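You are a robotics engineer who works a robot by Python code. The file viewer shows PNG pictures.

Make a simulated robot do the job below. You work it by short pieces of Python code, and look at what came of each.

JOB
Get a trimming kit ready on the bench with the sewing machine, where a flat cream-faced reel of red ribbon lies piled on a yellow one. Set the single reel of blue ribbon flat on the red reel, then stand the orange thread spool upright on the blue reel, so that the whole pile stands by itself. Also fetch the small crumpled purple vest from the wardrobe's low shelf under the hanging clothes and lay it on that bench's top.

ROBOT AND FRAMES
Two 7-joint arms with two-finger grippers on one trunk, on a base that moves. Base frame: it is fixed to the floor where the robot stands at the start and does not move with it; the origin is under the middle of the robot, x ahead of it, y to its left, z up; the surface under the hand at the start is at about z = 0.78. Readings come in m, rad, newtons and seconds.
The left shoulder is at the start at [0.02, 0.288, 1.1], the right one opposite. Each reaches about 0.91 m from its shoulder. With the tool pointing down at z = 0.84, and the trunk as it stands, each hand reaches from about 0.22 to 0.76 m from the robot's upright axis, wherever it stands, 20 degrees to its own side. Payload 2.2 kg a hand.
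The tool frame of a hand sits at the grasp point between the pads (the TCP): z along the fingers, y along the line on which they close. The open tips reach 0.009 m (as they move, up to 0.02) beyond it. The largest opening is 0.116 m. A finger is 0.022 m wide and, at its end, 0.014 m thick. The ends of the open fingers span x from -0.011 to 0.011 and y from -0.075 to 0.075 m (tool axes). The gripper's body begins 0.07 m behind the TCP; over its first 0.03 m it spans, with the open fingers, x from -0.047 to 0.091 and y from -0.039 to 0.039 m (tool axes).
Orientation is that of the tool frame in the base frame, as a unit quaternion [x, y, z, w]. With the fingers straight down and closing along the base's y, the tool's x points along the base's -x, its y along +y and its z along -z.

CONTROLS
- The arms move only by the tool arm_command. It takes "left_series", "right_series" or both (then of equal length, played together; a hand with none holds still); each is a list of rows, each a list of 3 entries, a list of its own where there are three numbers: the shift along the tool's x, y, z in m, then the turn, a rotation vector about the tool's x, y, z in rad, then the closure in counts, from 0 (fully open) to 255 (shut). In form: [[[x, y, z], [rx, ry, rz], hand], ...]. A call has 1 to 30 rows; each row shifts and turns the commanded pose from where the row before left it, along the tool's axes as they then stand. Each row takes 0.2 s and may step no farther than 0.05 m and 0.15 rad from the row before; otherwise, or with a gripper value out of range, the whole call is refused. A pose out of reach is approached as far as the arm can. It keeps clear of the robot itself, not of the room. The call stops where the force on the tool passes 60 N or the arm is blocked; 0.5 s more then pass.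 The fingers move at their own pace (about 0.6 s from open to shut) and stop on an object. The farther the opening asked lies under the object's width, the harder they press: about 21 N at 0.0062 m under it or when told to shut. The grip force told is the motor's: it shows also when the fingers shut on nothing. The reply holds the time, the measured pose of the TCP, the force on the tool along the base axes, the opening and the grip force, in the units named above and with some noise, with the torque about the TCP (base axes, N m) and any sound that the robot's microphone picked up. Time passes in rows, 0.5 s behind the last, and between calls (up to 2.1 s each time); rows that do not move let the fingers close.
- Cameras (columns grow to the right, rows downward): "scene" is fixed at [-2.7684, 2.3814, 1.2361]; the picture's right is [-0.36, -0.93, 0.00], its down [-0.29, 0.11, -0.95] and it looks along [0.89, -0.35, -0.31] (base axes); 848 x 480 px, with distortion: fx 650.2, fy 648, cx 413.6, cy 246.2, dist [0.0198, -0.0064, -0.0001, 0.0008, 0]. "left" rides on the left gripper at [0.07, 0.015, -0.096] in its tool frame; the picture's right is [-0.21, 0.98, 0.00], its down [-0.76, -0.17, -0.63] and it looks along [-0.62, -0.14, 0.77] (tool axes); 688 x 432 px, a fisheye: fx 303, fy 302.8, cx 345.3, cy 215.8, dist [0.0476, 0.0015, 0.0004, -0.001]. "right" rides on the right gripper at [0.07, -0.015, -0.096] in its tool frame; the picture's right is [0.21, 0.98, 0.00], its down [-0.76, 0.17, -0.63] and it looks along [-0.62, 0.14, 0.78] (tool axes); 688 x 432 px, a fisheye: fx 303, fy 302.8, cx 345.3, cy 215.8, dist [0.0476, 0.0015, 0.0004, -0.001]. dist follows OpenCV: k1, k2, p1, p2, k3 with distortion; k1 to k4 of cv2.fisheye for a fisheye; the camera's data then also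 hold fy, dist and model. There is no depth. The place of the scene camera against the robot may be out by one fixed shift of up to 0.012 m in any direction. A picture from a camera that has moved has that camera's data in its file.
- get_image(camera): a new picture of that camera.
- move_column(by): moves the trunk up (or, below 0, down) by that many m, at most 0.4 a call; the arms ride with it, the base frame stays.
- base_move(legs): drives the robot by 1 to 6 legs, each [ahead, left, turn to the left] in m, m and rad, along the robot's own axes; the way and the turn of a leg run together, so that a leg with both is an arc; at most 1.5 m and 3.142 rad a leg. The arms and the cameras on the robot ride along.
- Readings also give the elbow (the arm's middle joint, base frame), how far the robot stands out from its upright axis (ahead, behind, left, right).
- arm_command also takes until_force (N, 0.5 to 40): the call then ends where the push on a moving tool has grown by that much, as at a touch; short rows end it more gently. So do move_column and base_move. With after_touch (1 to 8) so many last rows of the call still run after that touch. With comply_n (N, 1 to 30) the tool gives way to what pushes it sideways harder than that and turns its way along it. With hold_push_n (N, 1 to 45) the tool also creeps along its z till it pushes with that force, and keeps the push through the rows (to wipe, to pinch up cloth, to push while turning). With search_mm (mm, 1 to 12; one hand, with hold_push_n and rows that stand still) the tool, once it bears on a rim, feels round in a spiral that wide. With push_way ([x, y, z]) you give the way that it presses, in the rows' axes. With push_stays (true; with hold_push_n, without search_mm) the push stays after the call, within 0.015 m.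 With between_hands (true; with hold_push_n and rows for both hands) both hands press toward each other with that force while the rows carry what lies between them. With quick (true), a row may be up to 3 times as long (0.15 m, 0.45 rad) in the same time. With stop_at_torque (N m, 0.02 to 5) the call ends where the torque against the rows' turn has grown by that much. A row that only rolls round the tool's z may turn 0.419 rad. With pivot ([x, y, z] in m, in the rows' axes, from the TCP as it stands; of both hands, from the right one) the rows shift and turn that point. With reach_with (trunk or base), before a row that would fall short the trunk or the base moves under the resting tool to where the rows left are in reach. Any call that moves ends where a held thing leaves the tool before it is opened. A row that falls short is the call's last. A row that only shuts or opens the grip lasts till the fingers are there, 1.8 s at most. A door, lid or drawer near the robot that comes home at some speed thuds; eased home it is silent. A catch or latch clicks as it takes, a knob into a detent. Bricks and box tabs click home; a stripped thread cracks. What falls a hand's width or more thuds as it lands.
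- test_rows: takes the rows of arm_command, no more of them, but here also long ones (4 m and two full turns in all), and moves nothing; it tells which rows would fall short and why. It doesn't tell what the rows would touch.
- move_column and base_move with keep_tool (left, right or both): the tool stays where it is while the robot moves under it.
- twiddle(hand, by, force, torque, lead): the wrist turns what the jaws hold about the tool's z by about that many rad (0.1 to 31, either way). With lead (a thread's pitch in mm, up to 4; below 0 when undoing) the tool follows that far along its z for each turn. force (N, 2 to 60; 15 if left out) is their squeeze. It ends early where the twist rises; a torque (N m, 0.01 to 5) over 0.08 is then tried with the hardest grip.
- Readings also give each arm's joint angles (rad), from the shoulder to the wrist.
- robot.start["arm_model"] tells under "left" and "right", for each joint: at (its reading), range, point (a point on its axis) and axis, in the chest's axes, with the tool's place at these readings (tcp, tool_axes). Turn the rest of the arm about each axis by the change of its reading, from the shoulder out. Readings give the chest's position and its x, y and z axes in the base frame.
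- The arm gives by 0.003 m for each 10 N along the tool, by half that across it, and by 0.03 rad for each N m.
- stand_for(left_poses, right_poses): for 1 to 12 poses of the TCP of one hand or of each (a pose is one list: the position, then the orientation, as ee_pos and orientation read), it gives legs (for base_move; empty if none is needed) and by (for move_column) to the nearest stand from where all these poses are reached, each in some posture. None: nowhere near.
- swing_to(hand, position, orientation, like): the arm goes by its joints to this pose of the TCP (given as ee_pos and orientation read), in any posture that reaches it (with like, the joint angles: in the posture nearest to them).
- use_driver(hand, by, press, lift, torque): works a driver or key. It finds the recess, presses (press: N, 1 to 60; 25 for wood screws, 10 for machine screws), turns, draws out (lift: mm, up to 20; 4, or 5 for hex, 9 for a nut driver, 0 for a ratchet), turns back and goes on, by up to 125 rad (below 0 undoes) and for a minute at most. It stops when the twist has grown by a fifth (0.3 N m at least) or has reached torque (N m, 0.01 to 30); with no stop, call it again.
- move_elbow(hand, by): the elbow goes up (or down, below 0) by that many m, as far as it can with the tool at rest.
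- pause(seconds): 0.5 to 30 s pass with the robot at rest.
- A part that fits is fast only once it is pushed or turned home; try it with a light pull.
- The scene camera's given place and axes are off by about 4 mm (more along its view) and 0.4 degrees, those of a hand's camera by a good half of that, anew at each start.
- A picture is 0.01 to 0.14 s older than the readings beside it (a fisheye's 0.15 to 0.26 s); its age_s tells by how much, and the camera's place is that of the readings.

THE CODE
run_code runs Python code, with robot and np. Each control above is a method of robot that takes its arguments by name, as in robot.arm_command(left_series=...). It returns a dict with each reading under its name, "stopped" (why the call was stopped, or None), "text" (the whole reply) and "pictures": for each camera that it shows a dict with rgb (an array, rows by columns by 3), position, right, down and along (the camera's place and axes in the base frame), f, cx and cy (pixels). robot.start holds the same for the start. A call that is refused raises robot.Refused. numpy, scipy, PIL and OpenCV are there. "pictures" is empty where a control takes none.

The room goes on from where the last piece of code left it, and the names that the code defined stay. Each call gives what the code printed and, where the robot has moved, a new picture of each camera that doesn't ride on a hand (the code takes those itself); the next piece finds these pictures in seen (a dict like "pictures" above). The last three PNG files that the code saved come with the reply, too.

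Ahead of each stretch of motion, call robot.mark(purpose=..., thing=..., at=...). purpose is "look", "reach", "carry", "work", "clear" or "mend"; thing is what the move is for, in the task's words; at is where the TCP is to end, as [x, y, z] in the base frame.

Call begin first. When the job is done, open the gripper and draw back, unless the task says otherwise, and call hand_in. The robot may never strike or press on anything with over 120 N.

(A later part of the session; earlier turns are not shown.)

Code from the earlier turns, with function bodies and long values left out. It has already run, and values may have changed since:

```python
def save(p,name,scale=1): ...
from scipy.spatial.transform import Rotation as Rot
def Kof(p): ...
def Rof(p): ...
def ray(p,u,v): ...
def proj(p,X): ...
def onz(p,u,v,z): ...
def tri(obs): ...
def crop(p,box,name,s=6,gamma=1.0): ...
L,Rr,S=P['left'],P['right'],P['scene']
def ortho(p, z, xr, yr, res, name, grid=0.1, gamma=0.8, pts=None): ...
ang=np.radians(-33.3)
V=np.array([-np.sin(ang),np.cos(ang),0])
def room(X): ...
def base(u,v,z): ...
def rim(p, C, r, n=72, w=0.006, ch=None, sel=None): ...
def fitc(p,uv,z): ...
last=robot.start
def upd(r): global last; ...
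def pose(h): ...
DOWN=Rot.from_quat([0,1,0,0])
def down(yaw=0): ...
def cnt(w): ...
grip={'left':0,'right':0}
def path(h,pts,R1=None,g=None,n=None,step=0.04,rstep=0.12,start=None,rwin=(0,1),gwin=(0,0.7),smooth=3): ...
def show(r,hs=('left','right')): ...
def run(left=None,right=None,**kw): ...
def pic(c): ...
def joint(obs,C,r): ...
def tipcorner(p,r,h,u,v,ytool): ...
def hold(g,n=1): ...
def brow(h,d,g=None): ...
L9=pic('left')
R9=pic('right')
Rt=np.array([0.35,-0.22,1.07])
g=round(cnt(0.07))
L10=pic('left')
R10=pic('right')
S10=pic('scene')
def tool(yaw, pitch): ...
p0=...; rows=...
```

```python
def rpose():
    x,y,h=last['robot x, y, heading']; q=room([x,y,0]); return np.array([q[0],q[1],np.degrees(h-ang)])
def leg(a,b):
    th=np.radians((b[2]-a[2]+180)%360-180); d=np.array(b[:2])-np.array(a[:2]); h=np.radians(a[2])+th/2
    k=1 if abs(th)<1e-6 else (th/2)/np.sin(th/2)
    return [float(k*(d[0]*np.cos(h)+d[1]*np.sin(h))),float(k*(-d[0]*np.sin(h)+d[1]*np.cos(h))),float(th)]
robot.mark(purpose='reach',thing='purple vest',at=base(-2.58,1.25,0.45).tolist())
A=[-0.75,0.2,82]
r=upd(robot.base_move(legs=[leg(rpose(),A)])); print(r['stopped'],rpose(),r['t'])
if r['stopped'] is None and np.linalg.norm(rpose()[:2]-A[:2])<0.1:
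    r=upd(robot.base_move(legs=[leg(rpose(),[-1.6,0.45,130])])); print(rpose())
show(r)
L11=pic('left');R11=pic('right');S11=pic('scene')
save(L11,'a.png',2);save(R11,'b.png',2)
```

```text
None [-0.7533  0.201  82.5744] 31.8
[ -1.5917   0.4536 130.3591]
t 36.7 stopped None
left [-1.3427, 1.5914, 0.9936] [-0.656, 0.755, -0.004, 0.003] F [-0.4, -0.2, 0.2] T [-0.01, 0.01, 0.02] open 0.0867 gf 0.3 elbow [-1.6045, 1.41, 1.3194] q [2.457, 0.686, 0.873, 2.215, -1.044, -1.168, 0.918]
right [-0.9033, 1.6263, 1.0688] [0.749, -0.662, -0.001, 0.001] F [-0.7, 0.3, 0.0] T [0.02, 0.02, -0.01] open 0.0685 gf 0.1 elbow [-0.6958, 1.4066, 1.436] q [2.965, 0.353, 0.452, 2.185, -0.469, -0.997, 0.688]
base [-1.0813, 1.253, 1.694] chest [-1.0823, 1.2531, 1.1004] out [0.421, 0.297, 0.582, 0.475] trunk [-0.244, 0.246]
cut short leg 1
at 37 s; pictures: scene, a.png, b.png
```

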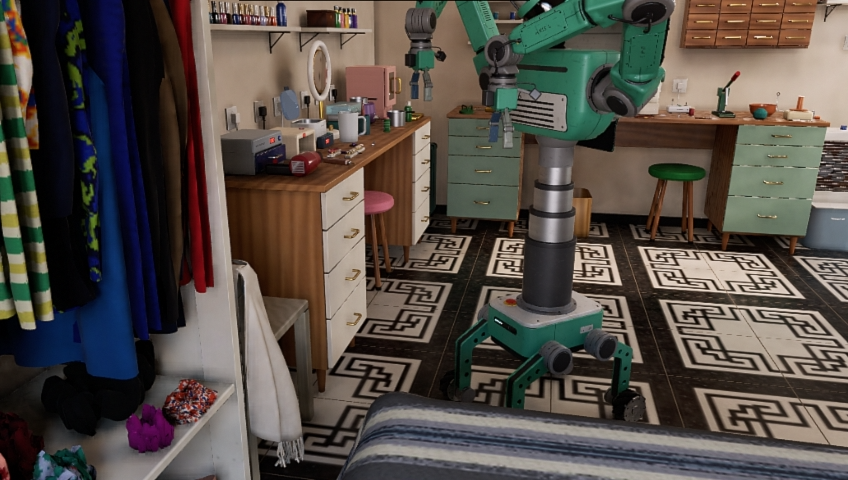

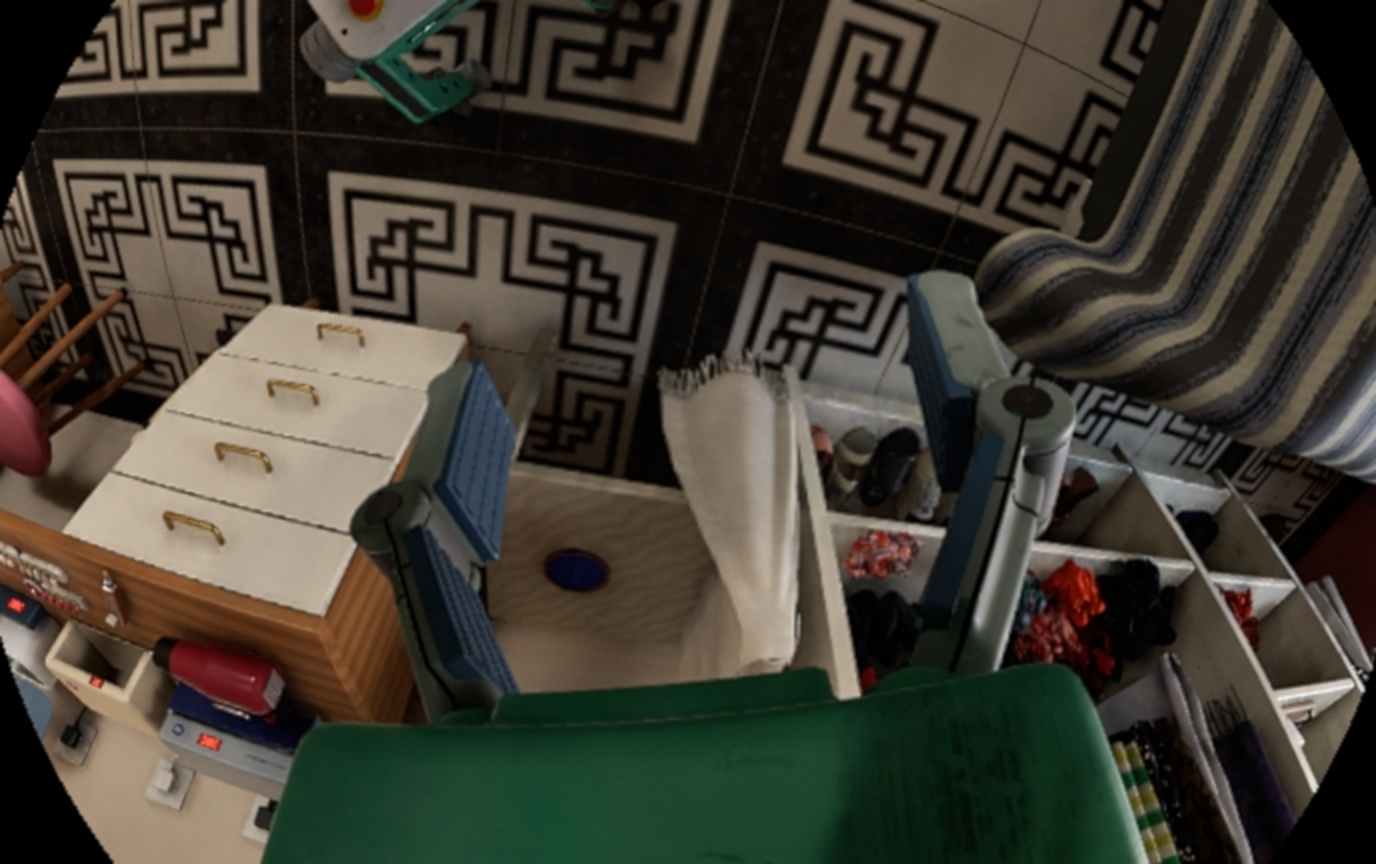

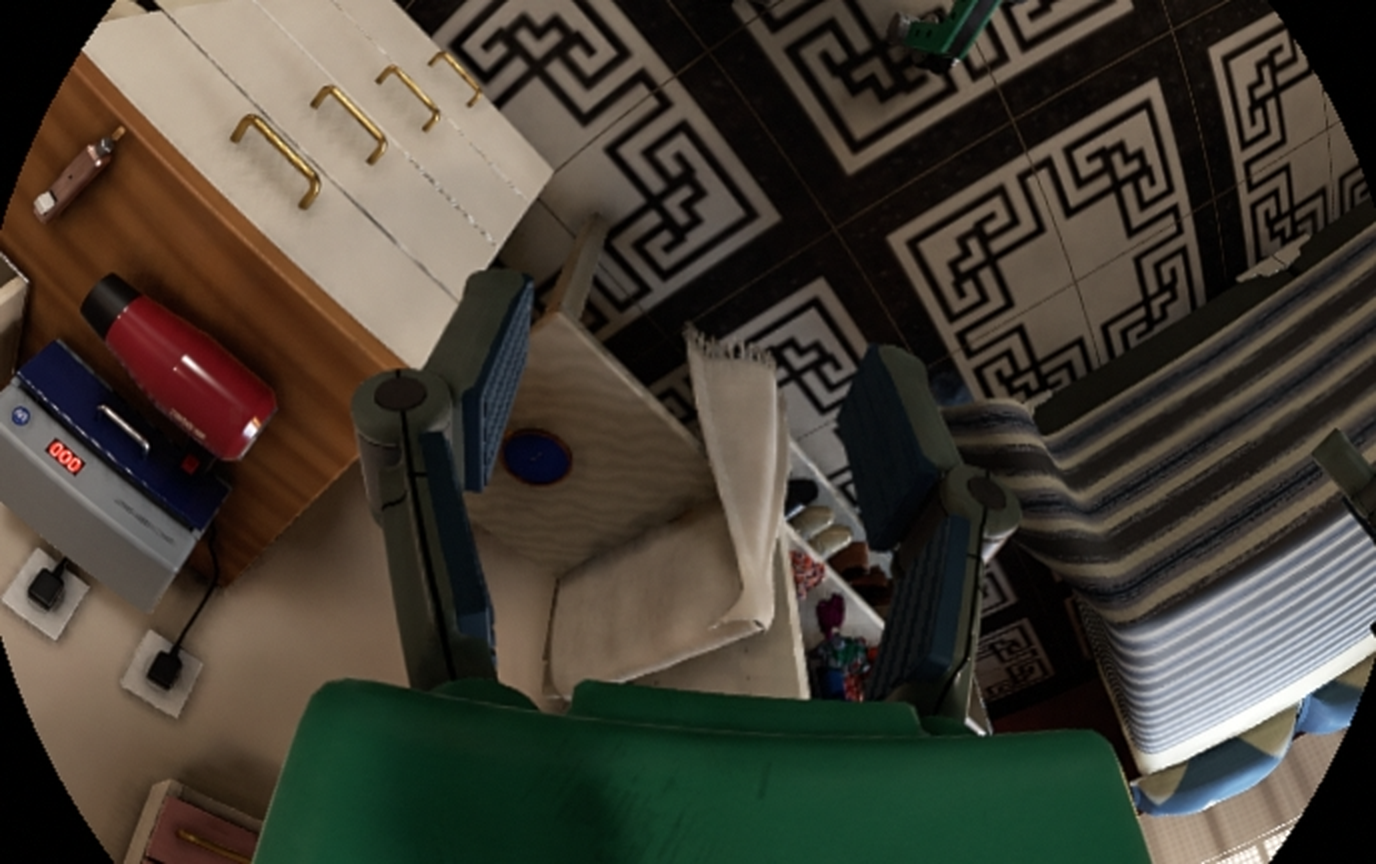

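```python
print(last['text'][-500:]); print([l for l in last['text'].split('\n') if 'cut' in l])
X,e=tri([(S,151,429),(R11,415.5,305)]);print('vest',room(X),e)
X,e=tri([(S,190,400),(L11,441.5,277)]);print('floral',room(X),e)
X,e=tri([(S,307.5,300),(R11,279,156)]);print('seat',room(X),e)
X,e=tri([(S,241,261),(R11,380,313),(L11,385,332)]);print('chair top',room(X),e)
X,e=tri([(S,290,461),(R11,366,172),(L11,362,183)]);print('fringe',room(X),e)
def roomcam(p):
    q=dict(p)
    for k in('position','right','down','along'): q[k]=room(p[k])
    return q
ortho(roomcam(L11),0.0,(-3.3,-1.2),(-0.1,2.0),0.002,'a.png',grid=0.2,gamma=0.55)
ortho(roomcam(L11),0.42,(-3.3,-1.2),(-0.1,2.0),0.002,'b.png',grid=0.2,gamma=0.55)
ortho(roomcam(R11),0.0,(-3.3,-1.2),(-0.1,2.0),0.002,'c.png',grid=0.2,gamma=0.55)
print(room(L11['position']),room(R11['position']))
```

```text
force: [-0.7, 0.3, 0.0]
right_ft_torque: [0.02, 0.02, -0.01]
right_opening: 0.0685
right_grasp_force: 0.1
right_joint angles: [2.965, 0.353, 0.452, 2.185, -0.469, -0.997, 0.688]
right_elbow: [-0.6958, 1.4066, 1.436]
trunk travel left (down, up): [-0.244, 0.246]
robot x, y, heading: [-1.0813, 1.253, 1.694]
stands out: [0.421, 0.297, 0.582, 0.475]
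chest position: [-1.0823, 1.2531, 1.1004]
chest axes: [[-0.1232, 0.9924, -0.0027], [-0.9924, -0.1232, -0.0002], [-0.0005, 0.0026, 1.0]]
cut short: leg 1
['cut short: leg 1']
vest [-2.6043  1.2288  0.4683] [array([2.5, 1.6]), array([-0.8,  1.2])]
floral [-2.4694  1.2241  0.4571] [array([1.1, 1.2]), array([-0.2,  1. ])]
seat [-1.7921  1.2042  0.4264] [array([1. , 0.5]), array([-0.8,  1. ])]
chair top [-2.2339  1.1905  0.7056] [array([2.7, 2.8]), array([-1.2,  2.3]), array([-0.2,  0.8])]
fringe [-2.1669  1.14    0.0944] [array([-1.8,  0.3]), array([1.6, 2. ]), array([-2.7, -1.9])]
[-1.9809  0.5238  1.0904] [-1.5933  0.8205  1.1644]
at 37 s; pictures: a.png, b.png, c.png
```

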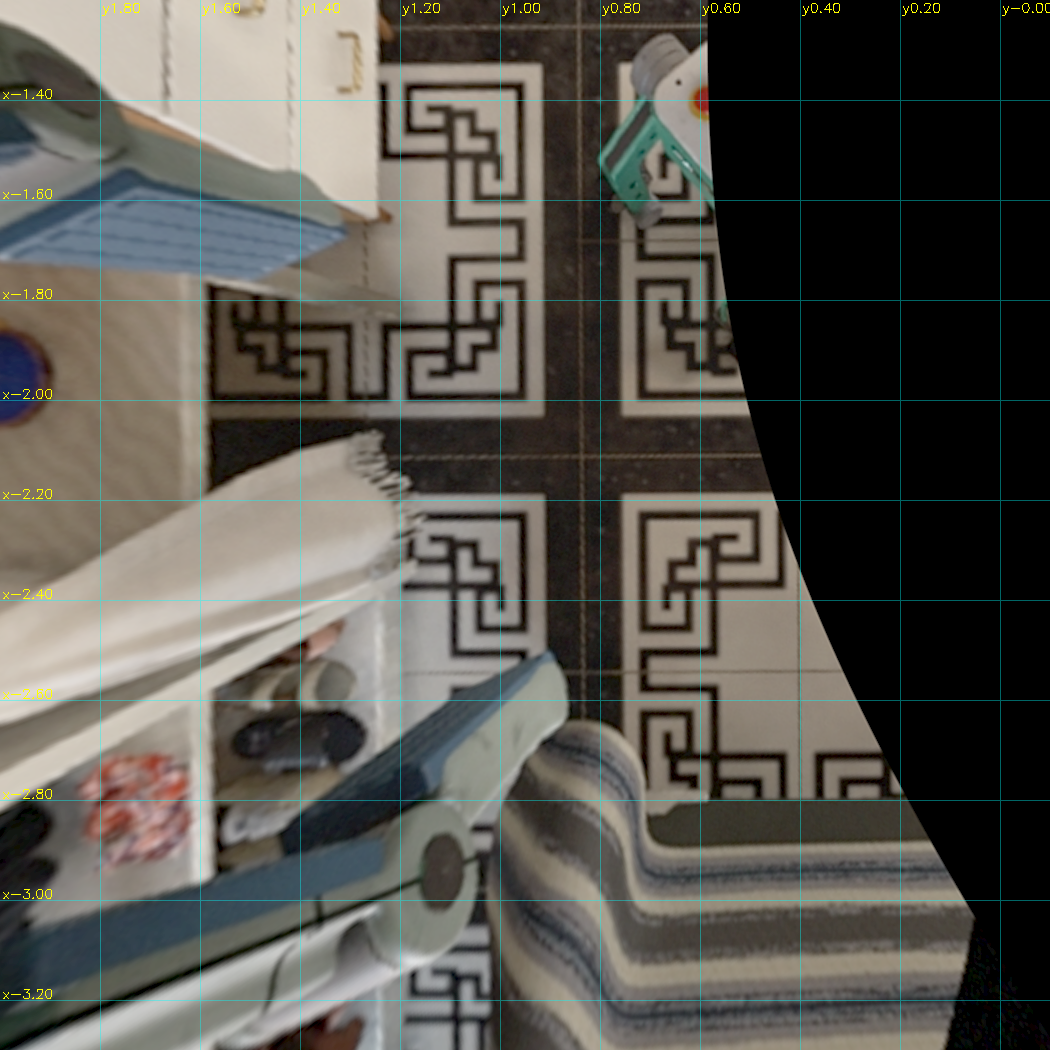

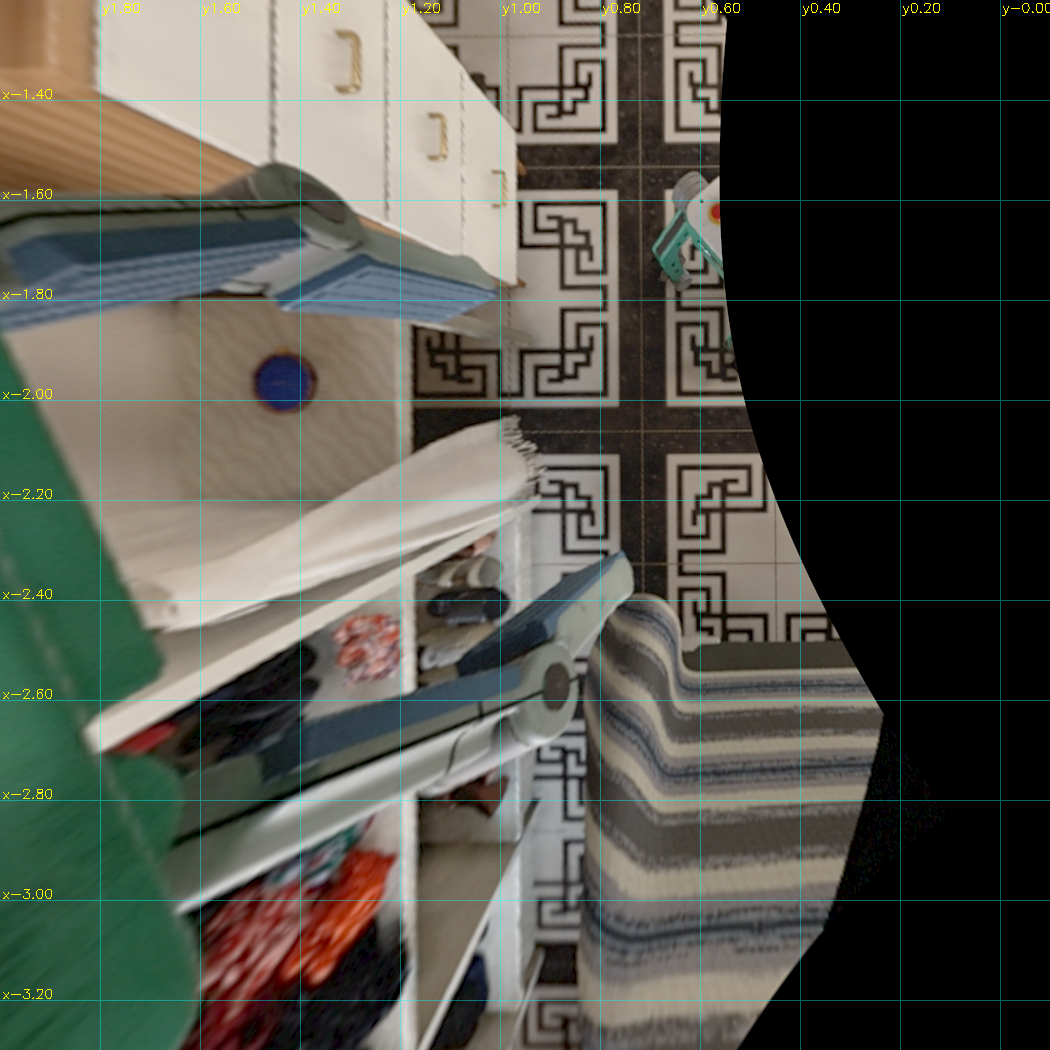

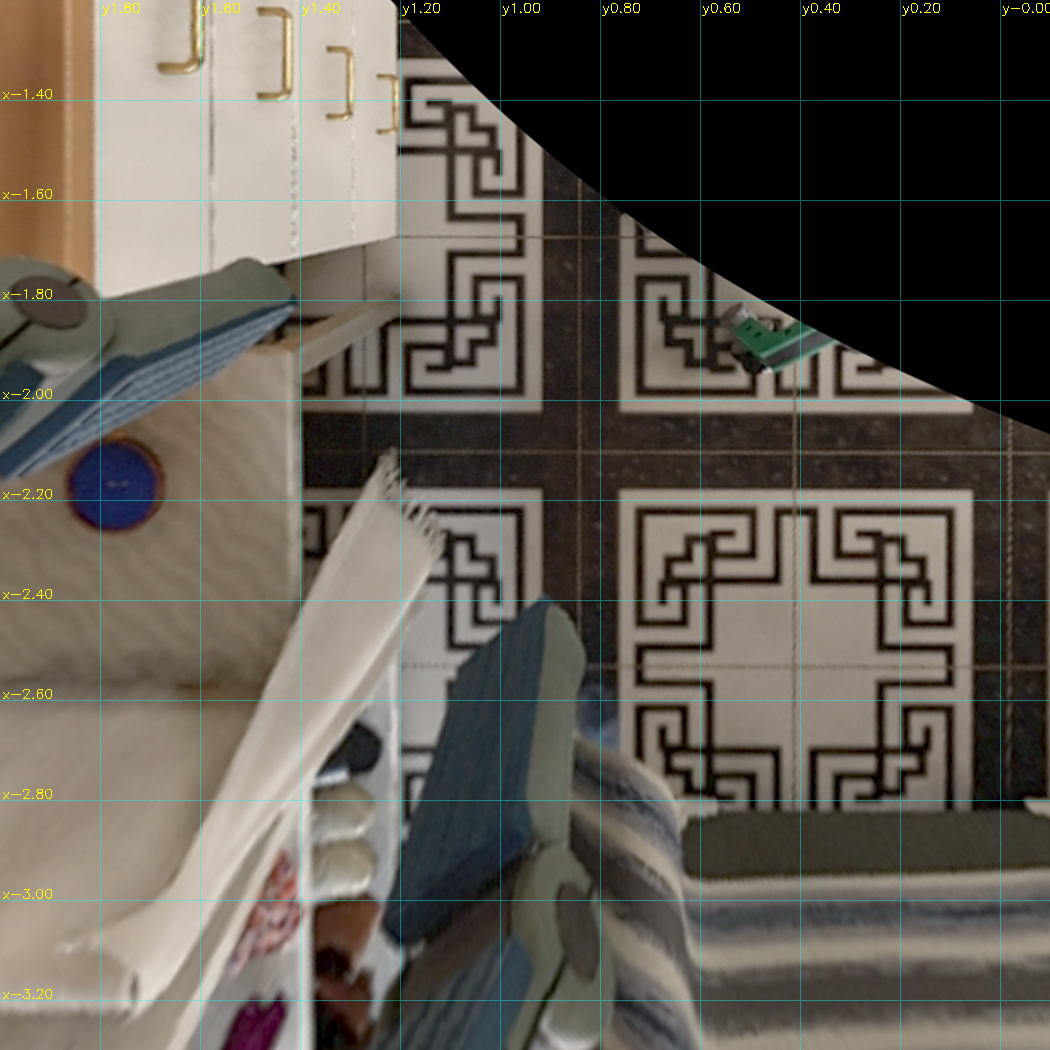

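```python
Vest=base(-2.605,1.235,0.465)
robot.mark(purpose='reach',thing='purple vest',at=Vest.tolist())
r=upd(robot.base_move(legs=[leg(rpose(),[-2.15,0.62,102])])); print(rpose()); show(r,[])
L12=pic('left');R12=pic('right');S12=pic('scene')
if r['stopped'] is None:
    r=upd(robot.move_column(by=-0.2)); show(r)
L13=pic('left');R13=pic('right');S13=pic('scene')
crop(L12,(0,0,688,432),'a.png',2,0.6);crop(L13,(0,0,688,432),'b.png',2,0.6);crop(R13,(0,0,688,432),'c.png',2,0.6)
```

```text
[ -2.1521   0.6217 100.7371]
t 40.5 stopped None
base [-1.4574, 1.7012, 1.177] chest [-1.4552, 1.7022, 1.1001] out [0.422, 0.313, 0.584, 0.474] trunk [-0.244, 0.246]
t 43.6 stopped None
left [-1.516, 2.1255, 0.7947] [-0.442, 0.897, -0.006, 0.003] F [0.3, -0.3, -1.4] T [0.01, 0.02, 0.02] open 0.0867 gf 0.0 elbow [-1.8352, 2.0954, 1.1174] q [2.459, 0.693, 0.871, 2.217, -1.045, -1.169, 0.913]
right [-1.1176, 1.9403, 0.8698] [-0.555, 0.832, 0.001, -0.001] F [0.9, -0.4, 0.0] T [0.0, 0.01, -0.01] open 0.0685 gf 0.0 elbow [-1.0465, 1.6498, 1.237] q [2.964, 0.349, 0.456, 2.183, -0.466, -0.998, 0.688]
base [-1.4573, 1.7012, 1.177] chest [-1.4557, 1.7028, 0.9001] out [0.422, 0.313, 0.584, 0.474] trunk [-0.044, 0.446]
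at 44 s; pictures: scene, a.png, b.png, c.png
```

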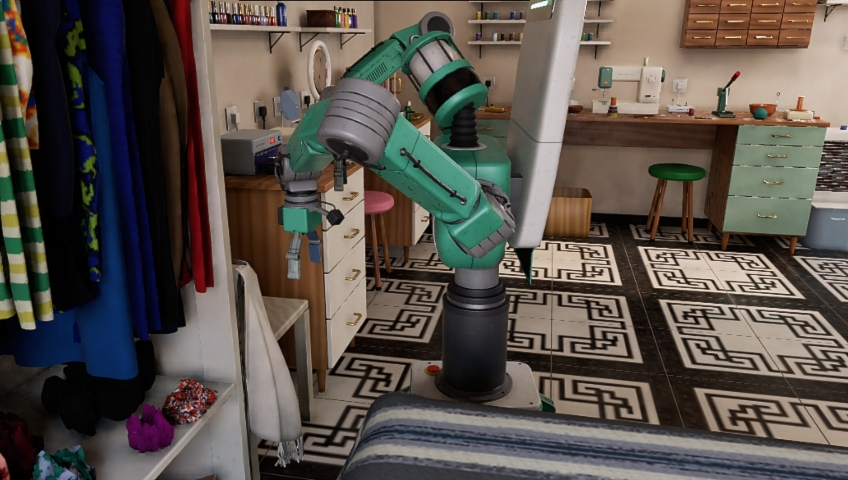

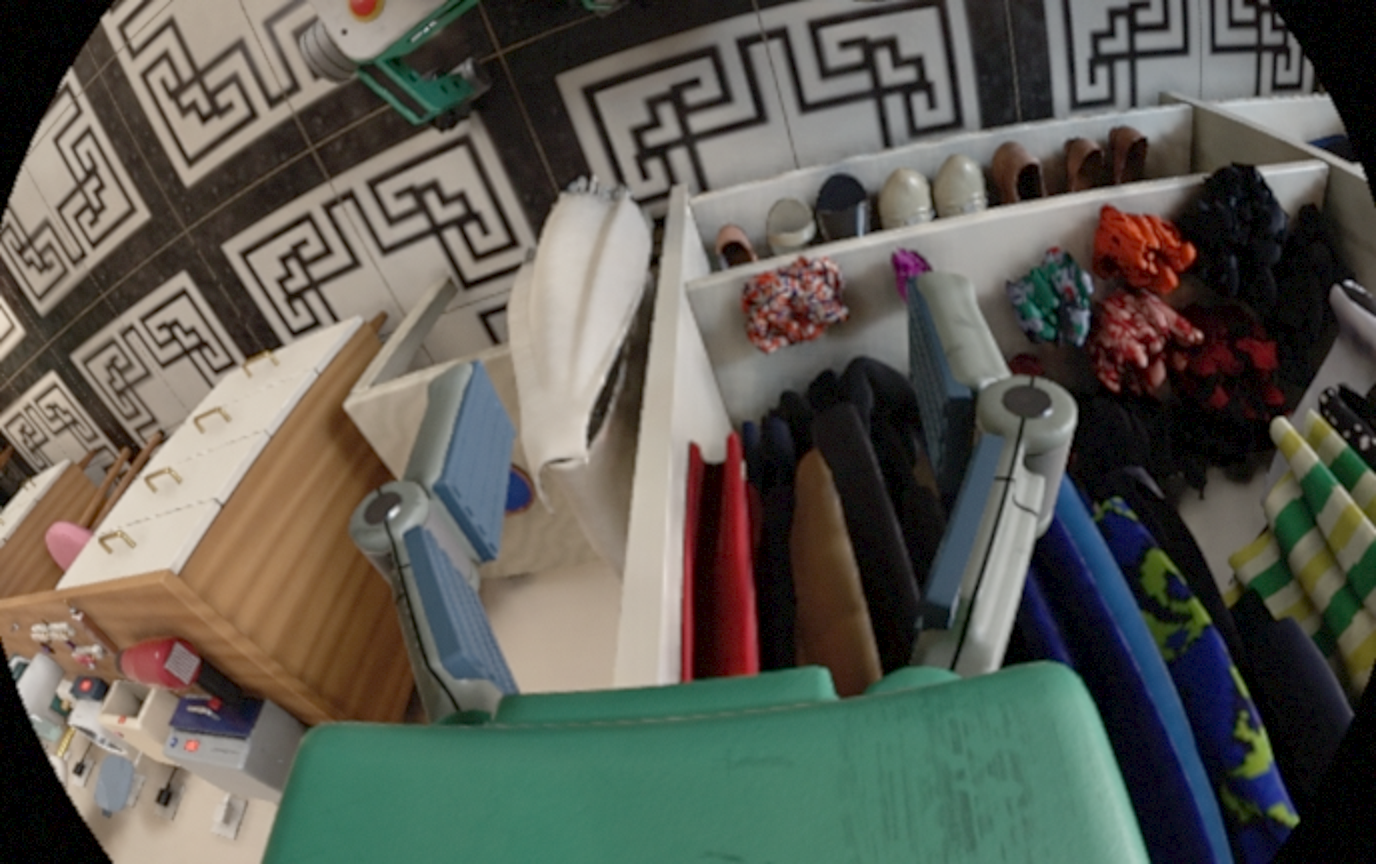

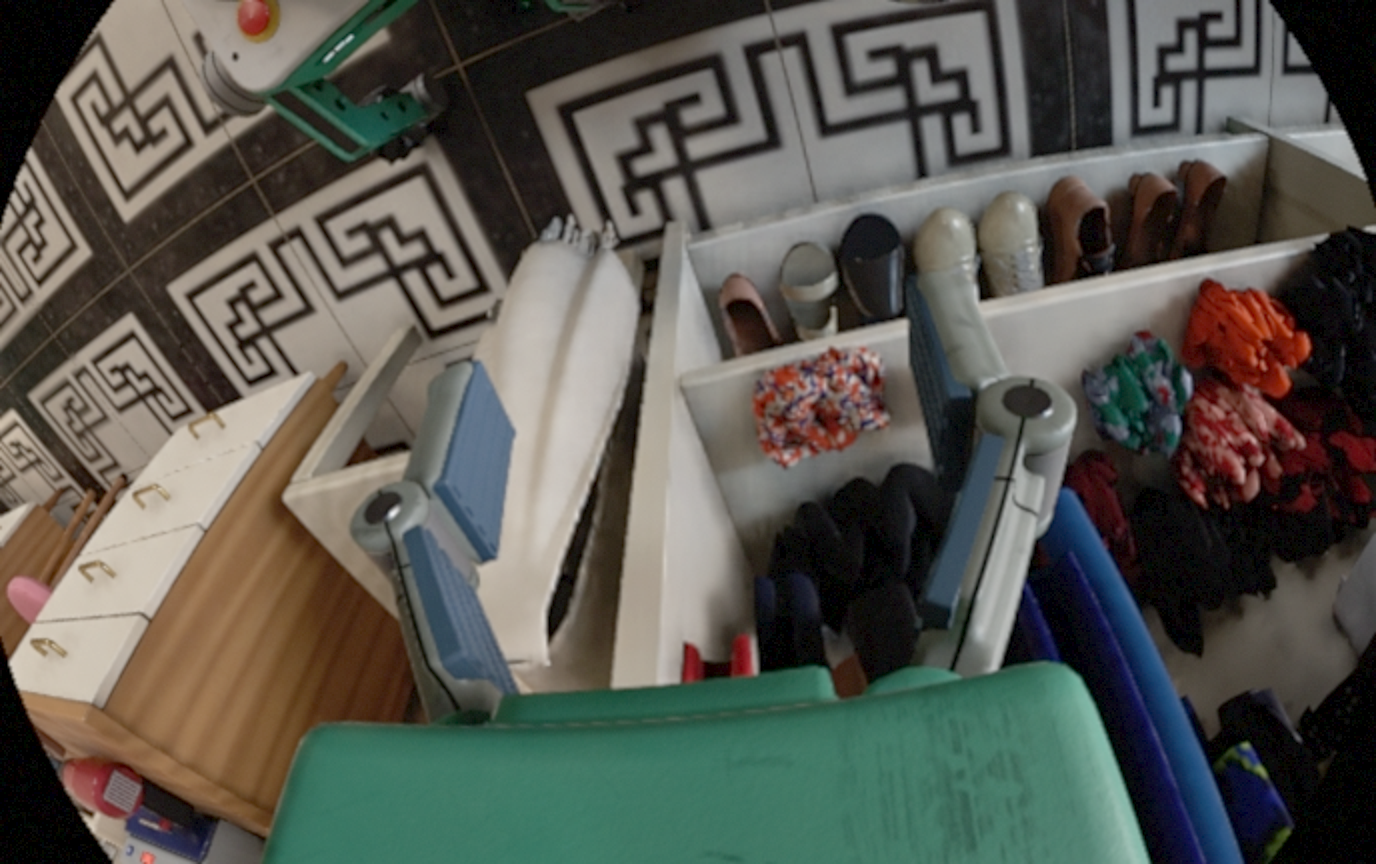

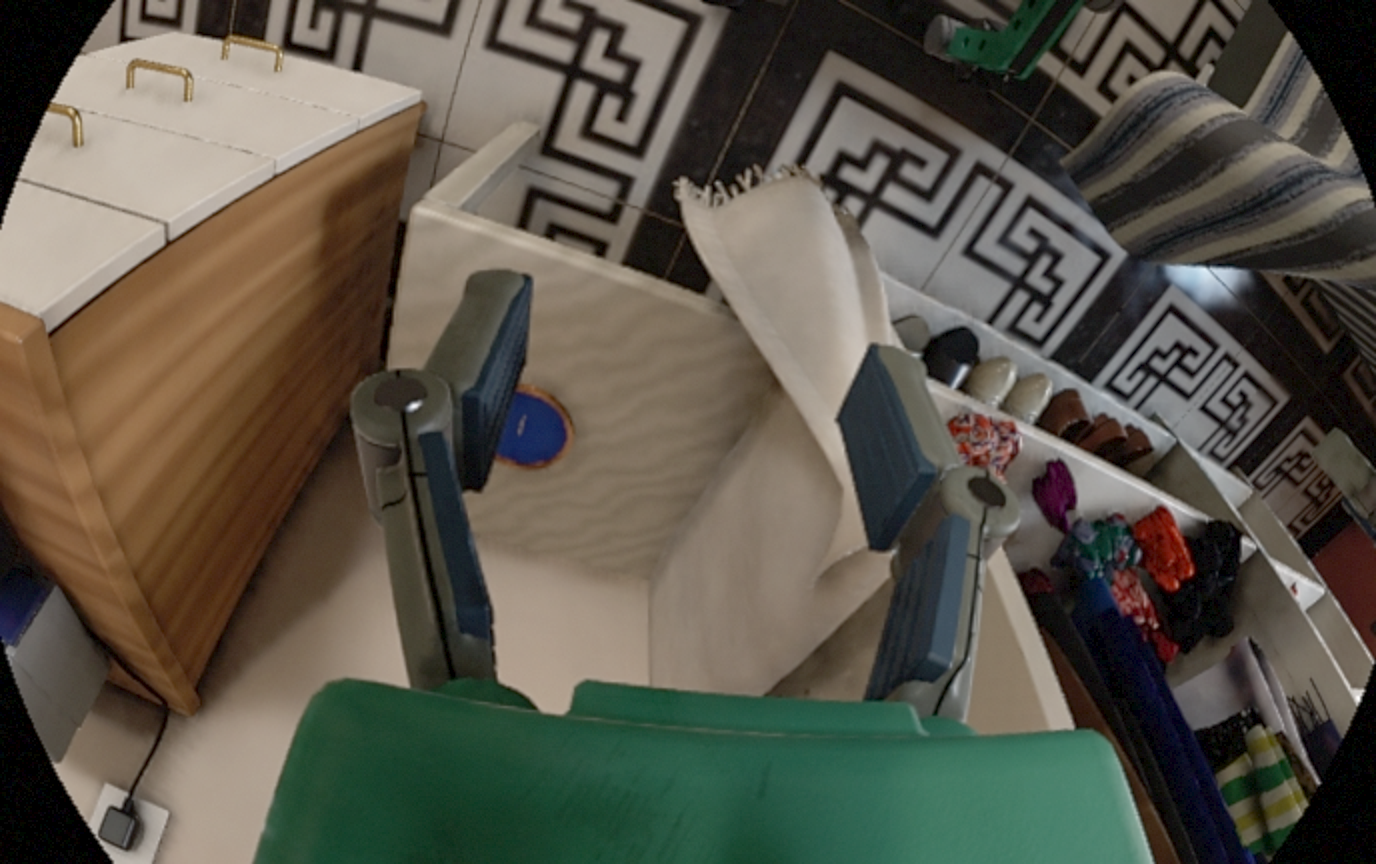

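```python
X,e=tri([(S,151,429),(R11,415.5,305),(R13,528,247)]);print('vest',room(X),e)
X,e=tri([(S,172,432),(L12,452,126),(R13,527,231)]);print('vest front',room(X),e)
X,e=tri([(S,138,374),(L12,530,237),(L13,533,245)]);print('dress',room(X),e)
X,e=tri([(S,205,291),(L12,367,217),(L13,371,318)]);print('red sleeve',room(X),e)
X,e=tri([(S,100,280),(L12,558,249)]);print('green/blue',room(X),e)
X,e=tri([(S,148,339),(L13,535,276)]);print('navy',room(X),e)
X,e=tri([(S,234,384),(L12,343.5,146),(L13,340.5,193)]);print('shelf corner',room(X),e)
X,e=tri([(L12,343.5,146),(L13,340.5,193)]);print('shelf corner',room(X),e)
print(room(pose('left')[0]),room(last['left_elbow']))
def rtool(h,p): return tool(h+np.degrees(ang),p)
Vest=base(-2.62,1.235,0.465)
for pt in (25,35,45):
    Rg=rtool(98,pt); pre=Vest-0.16*Rg.apply([0,0,1])
    rows=path('left',[pre],Rg,g=0)+path('left',[Vest],Rg,start=(pre,Rg))
    print(room(pre),robot.test_rows(left_series=rows)['text'])
crop(R13,(470,190,610,310),'a.png',8,0.55);crop(S13,(100,360,240,470),'b.png',8,0.7)
```

```text
vest [-2.6085  1.2246  0.4704] [array([3. , 2.1]), array([0.6, 1.7]), array([-2.4,  0.7])]
vest front [-2.5997  1.1895  0.4567] [array([0.9, 4.5]), array([-4.6,  2.2]), array([3.2, 3. ])]
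dress [-2.6532  1.2392  0.6597] [array([-16.8, -17. ]), array([-24.9, -45.8]), array([22. , 29.6])]
red sleeve [-2.3926  1.2042  0.6902] [array([1.5, 1.8]), array([-0.6,  0.9]), array([1.6, 2.8])]
green/blue [-2.6773  1.2375  0.8225] [array([0.9, 1. ]), array([0.5, 1.4])]
navy [-2.6087  1.2081  0.6765] [array([0.8, 1.2]), array([0.4, 2.1])]
shelf corner [-2.3543  1.1782  0.4398] [array([0.6, 0.5]), array([-0.4, -0.6]), array([0.7, 1.8])]
shelf corner [-2.3493  1.1922  0.4132] [array([-0.5, -0. ]), array([0.6, 0. ])]
[-2.434   0.9442  0.7947] [-2.6843  0.7438  1.1174]
[-2.6106  1.168   0.61  ] every row is in reach
[-2.6072  1.1441  0.5961] every row is in reach
[-2.6043  1.123   0.5781] every row is in reach
at 44 s; pictures: scene, a.png, b.png
```

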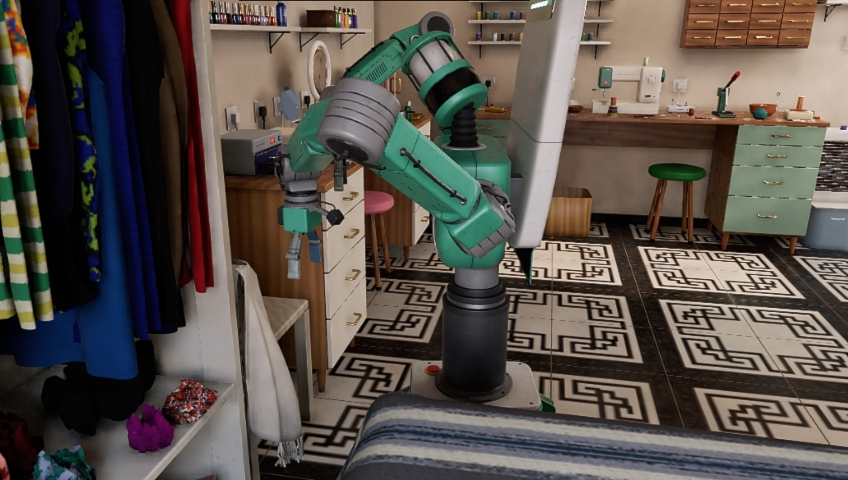

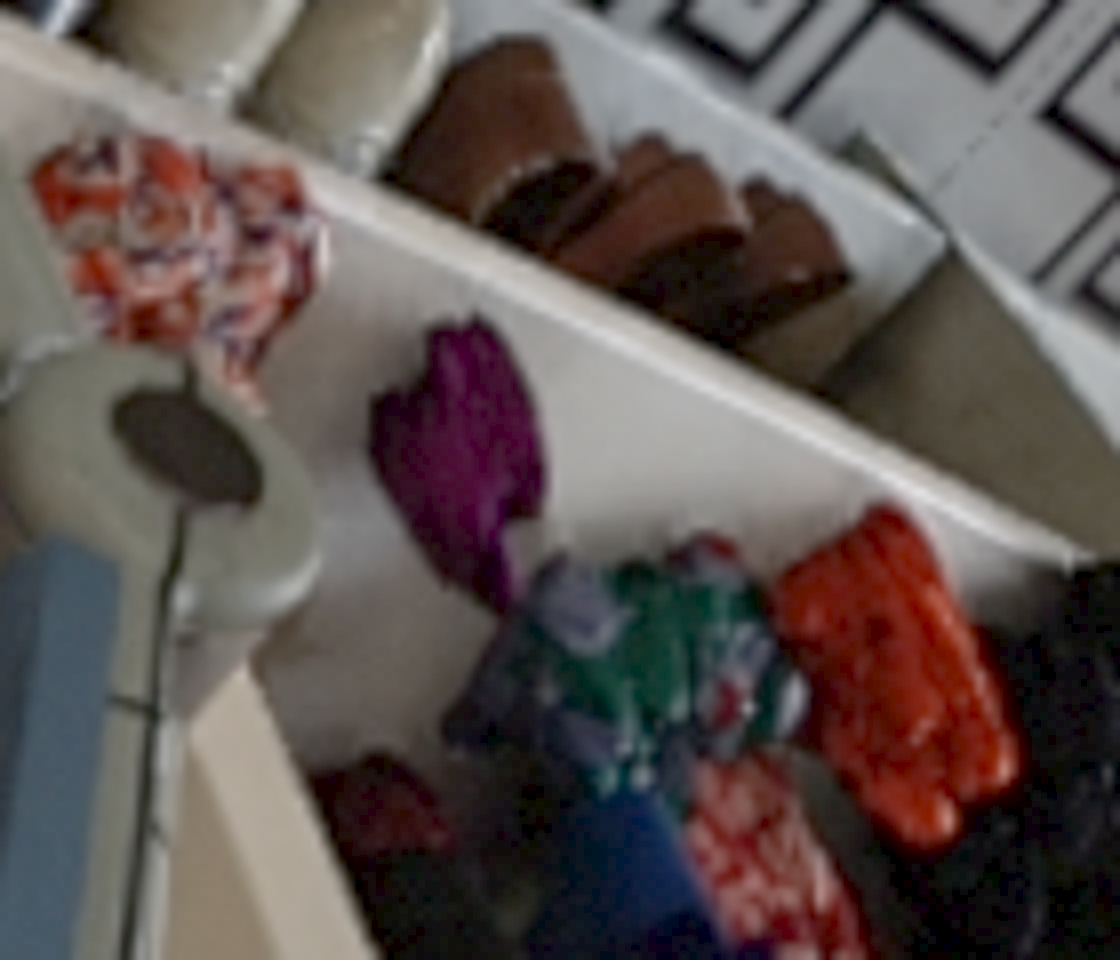

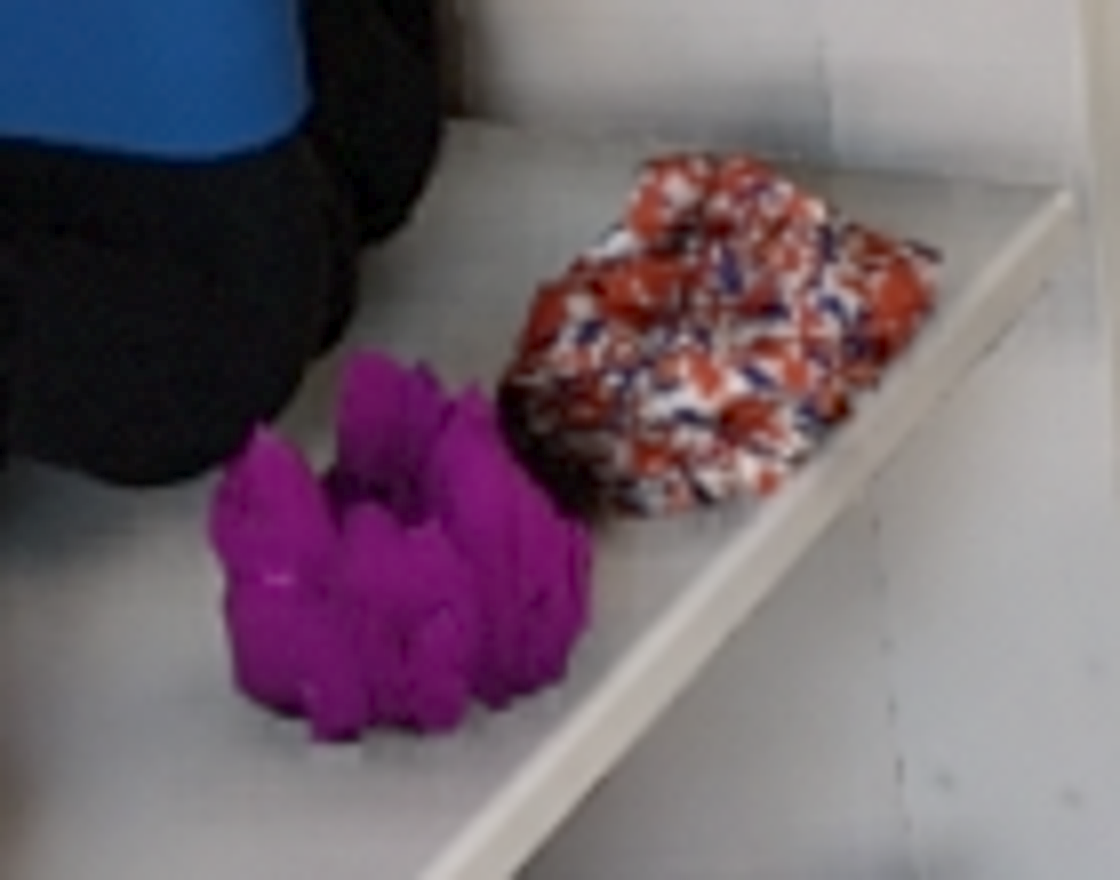

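```python
Vest=base(-2.615,1.23,0.465)
Rg=rtool(98,35); pre=Vest-0.16*Rg.apply([0,0,1])
robot.mark(purpose='reach',thing='purple vest',at=Vest.tolist())
r=run(left=path('left',[pre-0.10*Rg.apply([0,0,1])-0.02*V,pre],Rg,g=0))
print(room(pose('left')[0]),room(last['left_elbow']),room(pre))
L14=pic('left');R14=pic('right');S14=pic('scene')
crop(L14,(0,0,688,432),'a.png',2,0.7)
ortho(roomcam(L14),0.465,(-2.85,-2.35),(1.05,1.5),0.0005,'b.png',grid=0.05,gamma=0.6)
```

```text
t 46.9 stopped None
left [-1.552, 2.38, 0.598] [-0.512, 0.805, 0.161, 0.254] F [0.7, 0.0, 0.7] T [0.03, 0.03, -0.02] open 0.1134 gf 0.0 elbow [-1.8504, 2.1612, 0.9724] q [1.929, 0.819, 0.689, 1.838, -2.258, -0.635, 1.41]
base [-1.4572, 1.7012, 1.177] chest [-1.4554, 1.7021, 0.9005] out [0.611, 0.312, 0.627, 0.473] trunk [-0.044, 0.446]
left joints allow a turn about the tool's z of [5.411, -1.92]
[-2.6038  1.1371  0.598 ] [-2.7331  0.7904  0.9724] [-2.6022  1.1391  0.5961]
at 47 s; pictures: scene, a.png, b.png
```

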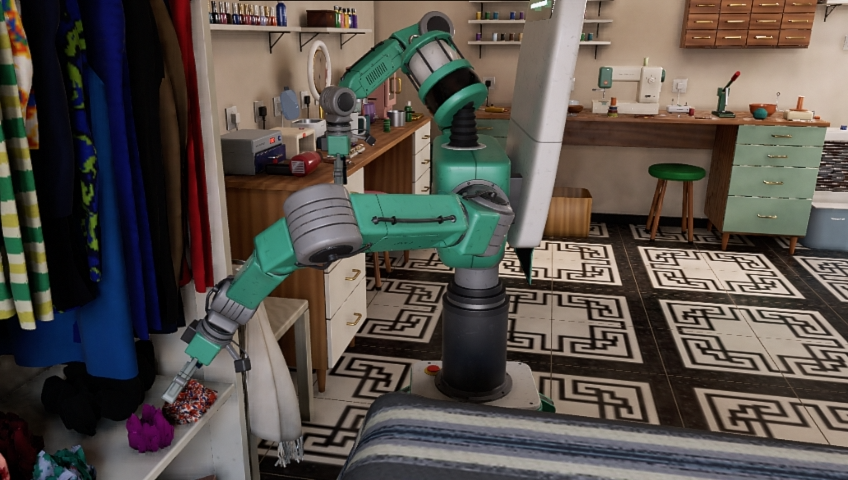

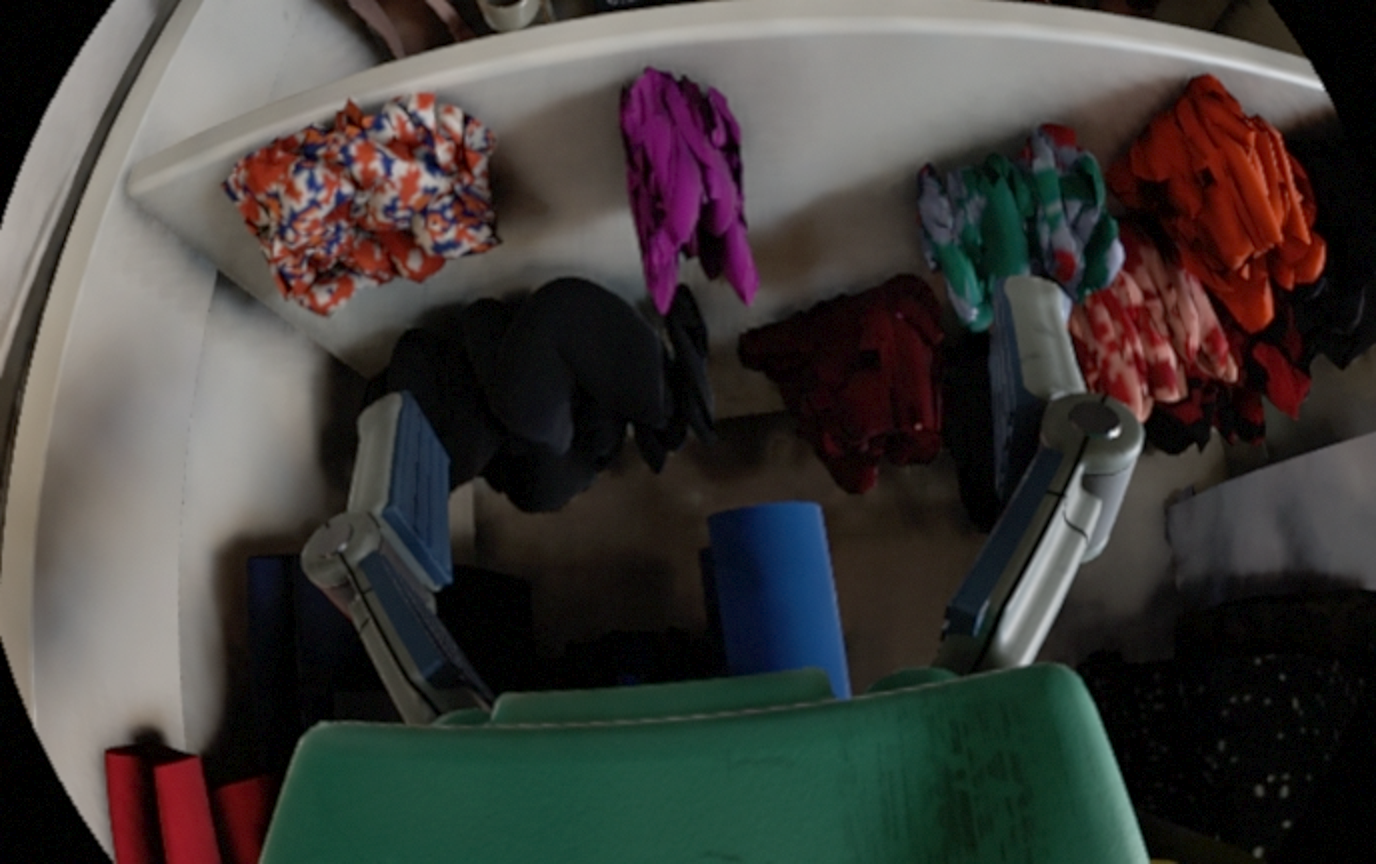

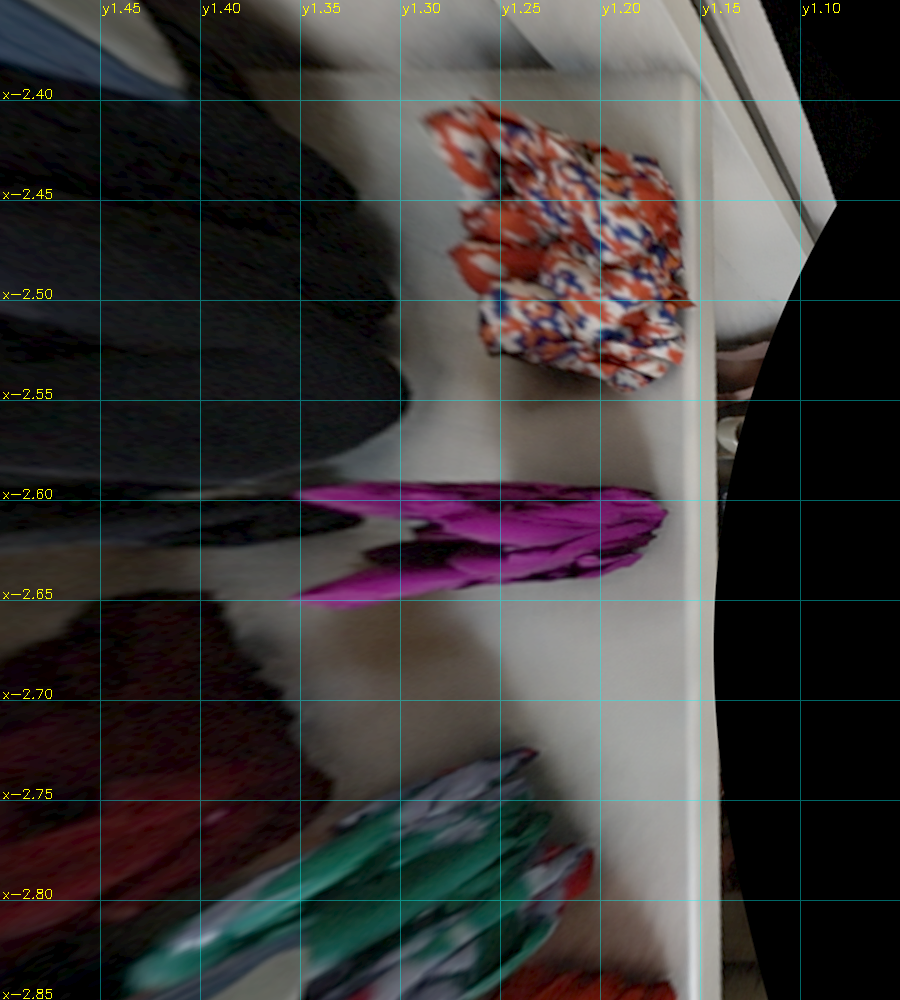

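```python
X,e=tri([(L12,343.5,146),(L13,340.5,193),(L14,64,97)]);print('shelf corner',room(X),e)
X,e=tri([(S,234,384),(L14,64,97)]);print('shelf corner',room(X),e)
X,e=tri([(S,132.5,413),(L14,374,153)]);print('peak far',room(X),e)
X,e=tri([(S,146,404),(L14,332,157)]);print('peak near',room(X),e)
X,e=tri([(S,173,428),(L14,325,42)]);print('front',room(X),e)
print(room(onz(S,142,452.5,0.43)),room(onz(S,169,444,0.43)),room(onz(S,130,446,0.43)),room(onz(L14,325,34,0.43)))
print(proj(S14,pose('left')[0]+pose('left')[1].apply([0,0.065,0.009])))
crop(S14,(110,340,250,470),'a.png',7,0.7)
```

```text
shelf corner [-2.3539  1.1778  0.4388] [array([-0.5, -0.9]), array([0.5, 1.3]), array([ 0.5, -0.4])]
shelf corner [-2.3615  1.1742  0.4454] [array([0.5, 0.1]), array([0.9, 0.8])]
peak far [-2.6342  1.2472  0.5236] [array([0.4, 0.9]), array([-0.3,  2.4])]
peak near [-2.6     1.2403  0.5251] [array([0.2, 0.5]), array([-0.2,  1.4])]
front [-2.6065  1.1754  0.4769] [array([3.2, 2.6]), array([ 2. , 11.9])]
[-2.6276  1.2447  0.43  ] [-2.5903  1.2073  0.43  ] [-2.6128  1.282   0.43  ] [-2.6074  1.1964  0.43  ]
[[171.8231 399.5522]]
at 47 s; pictures: a.png
```

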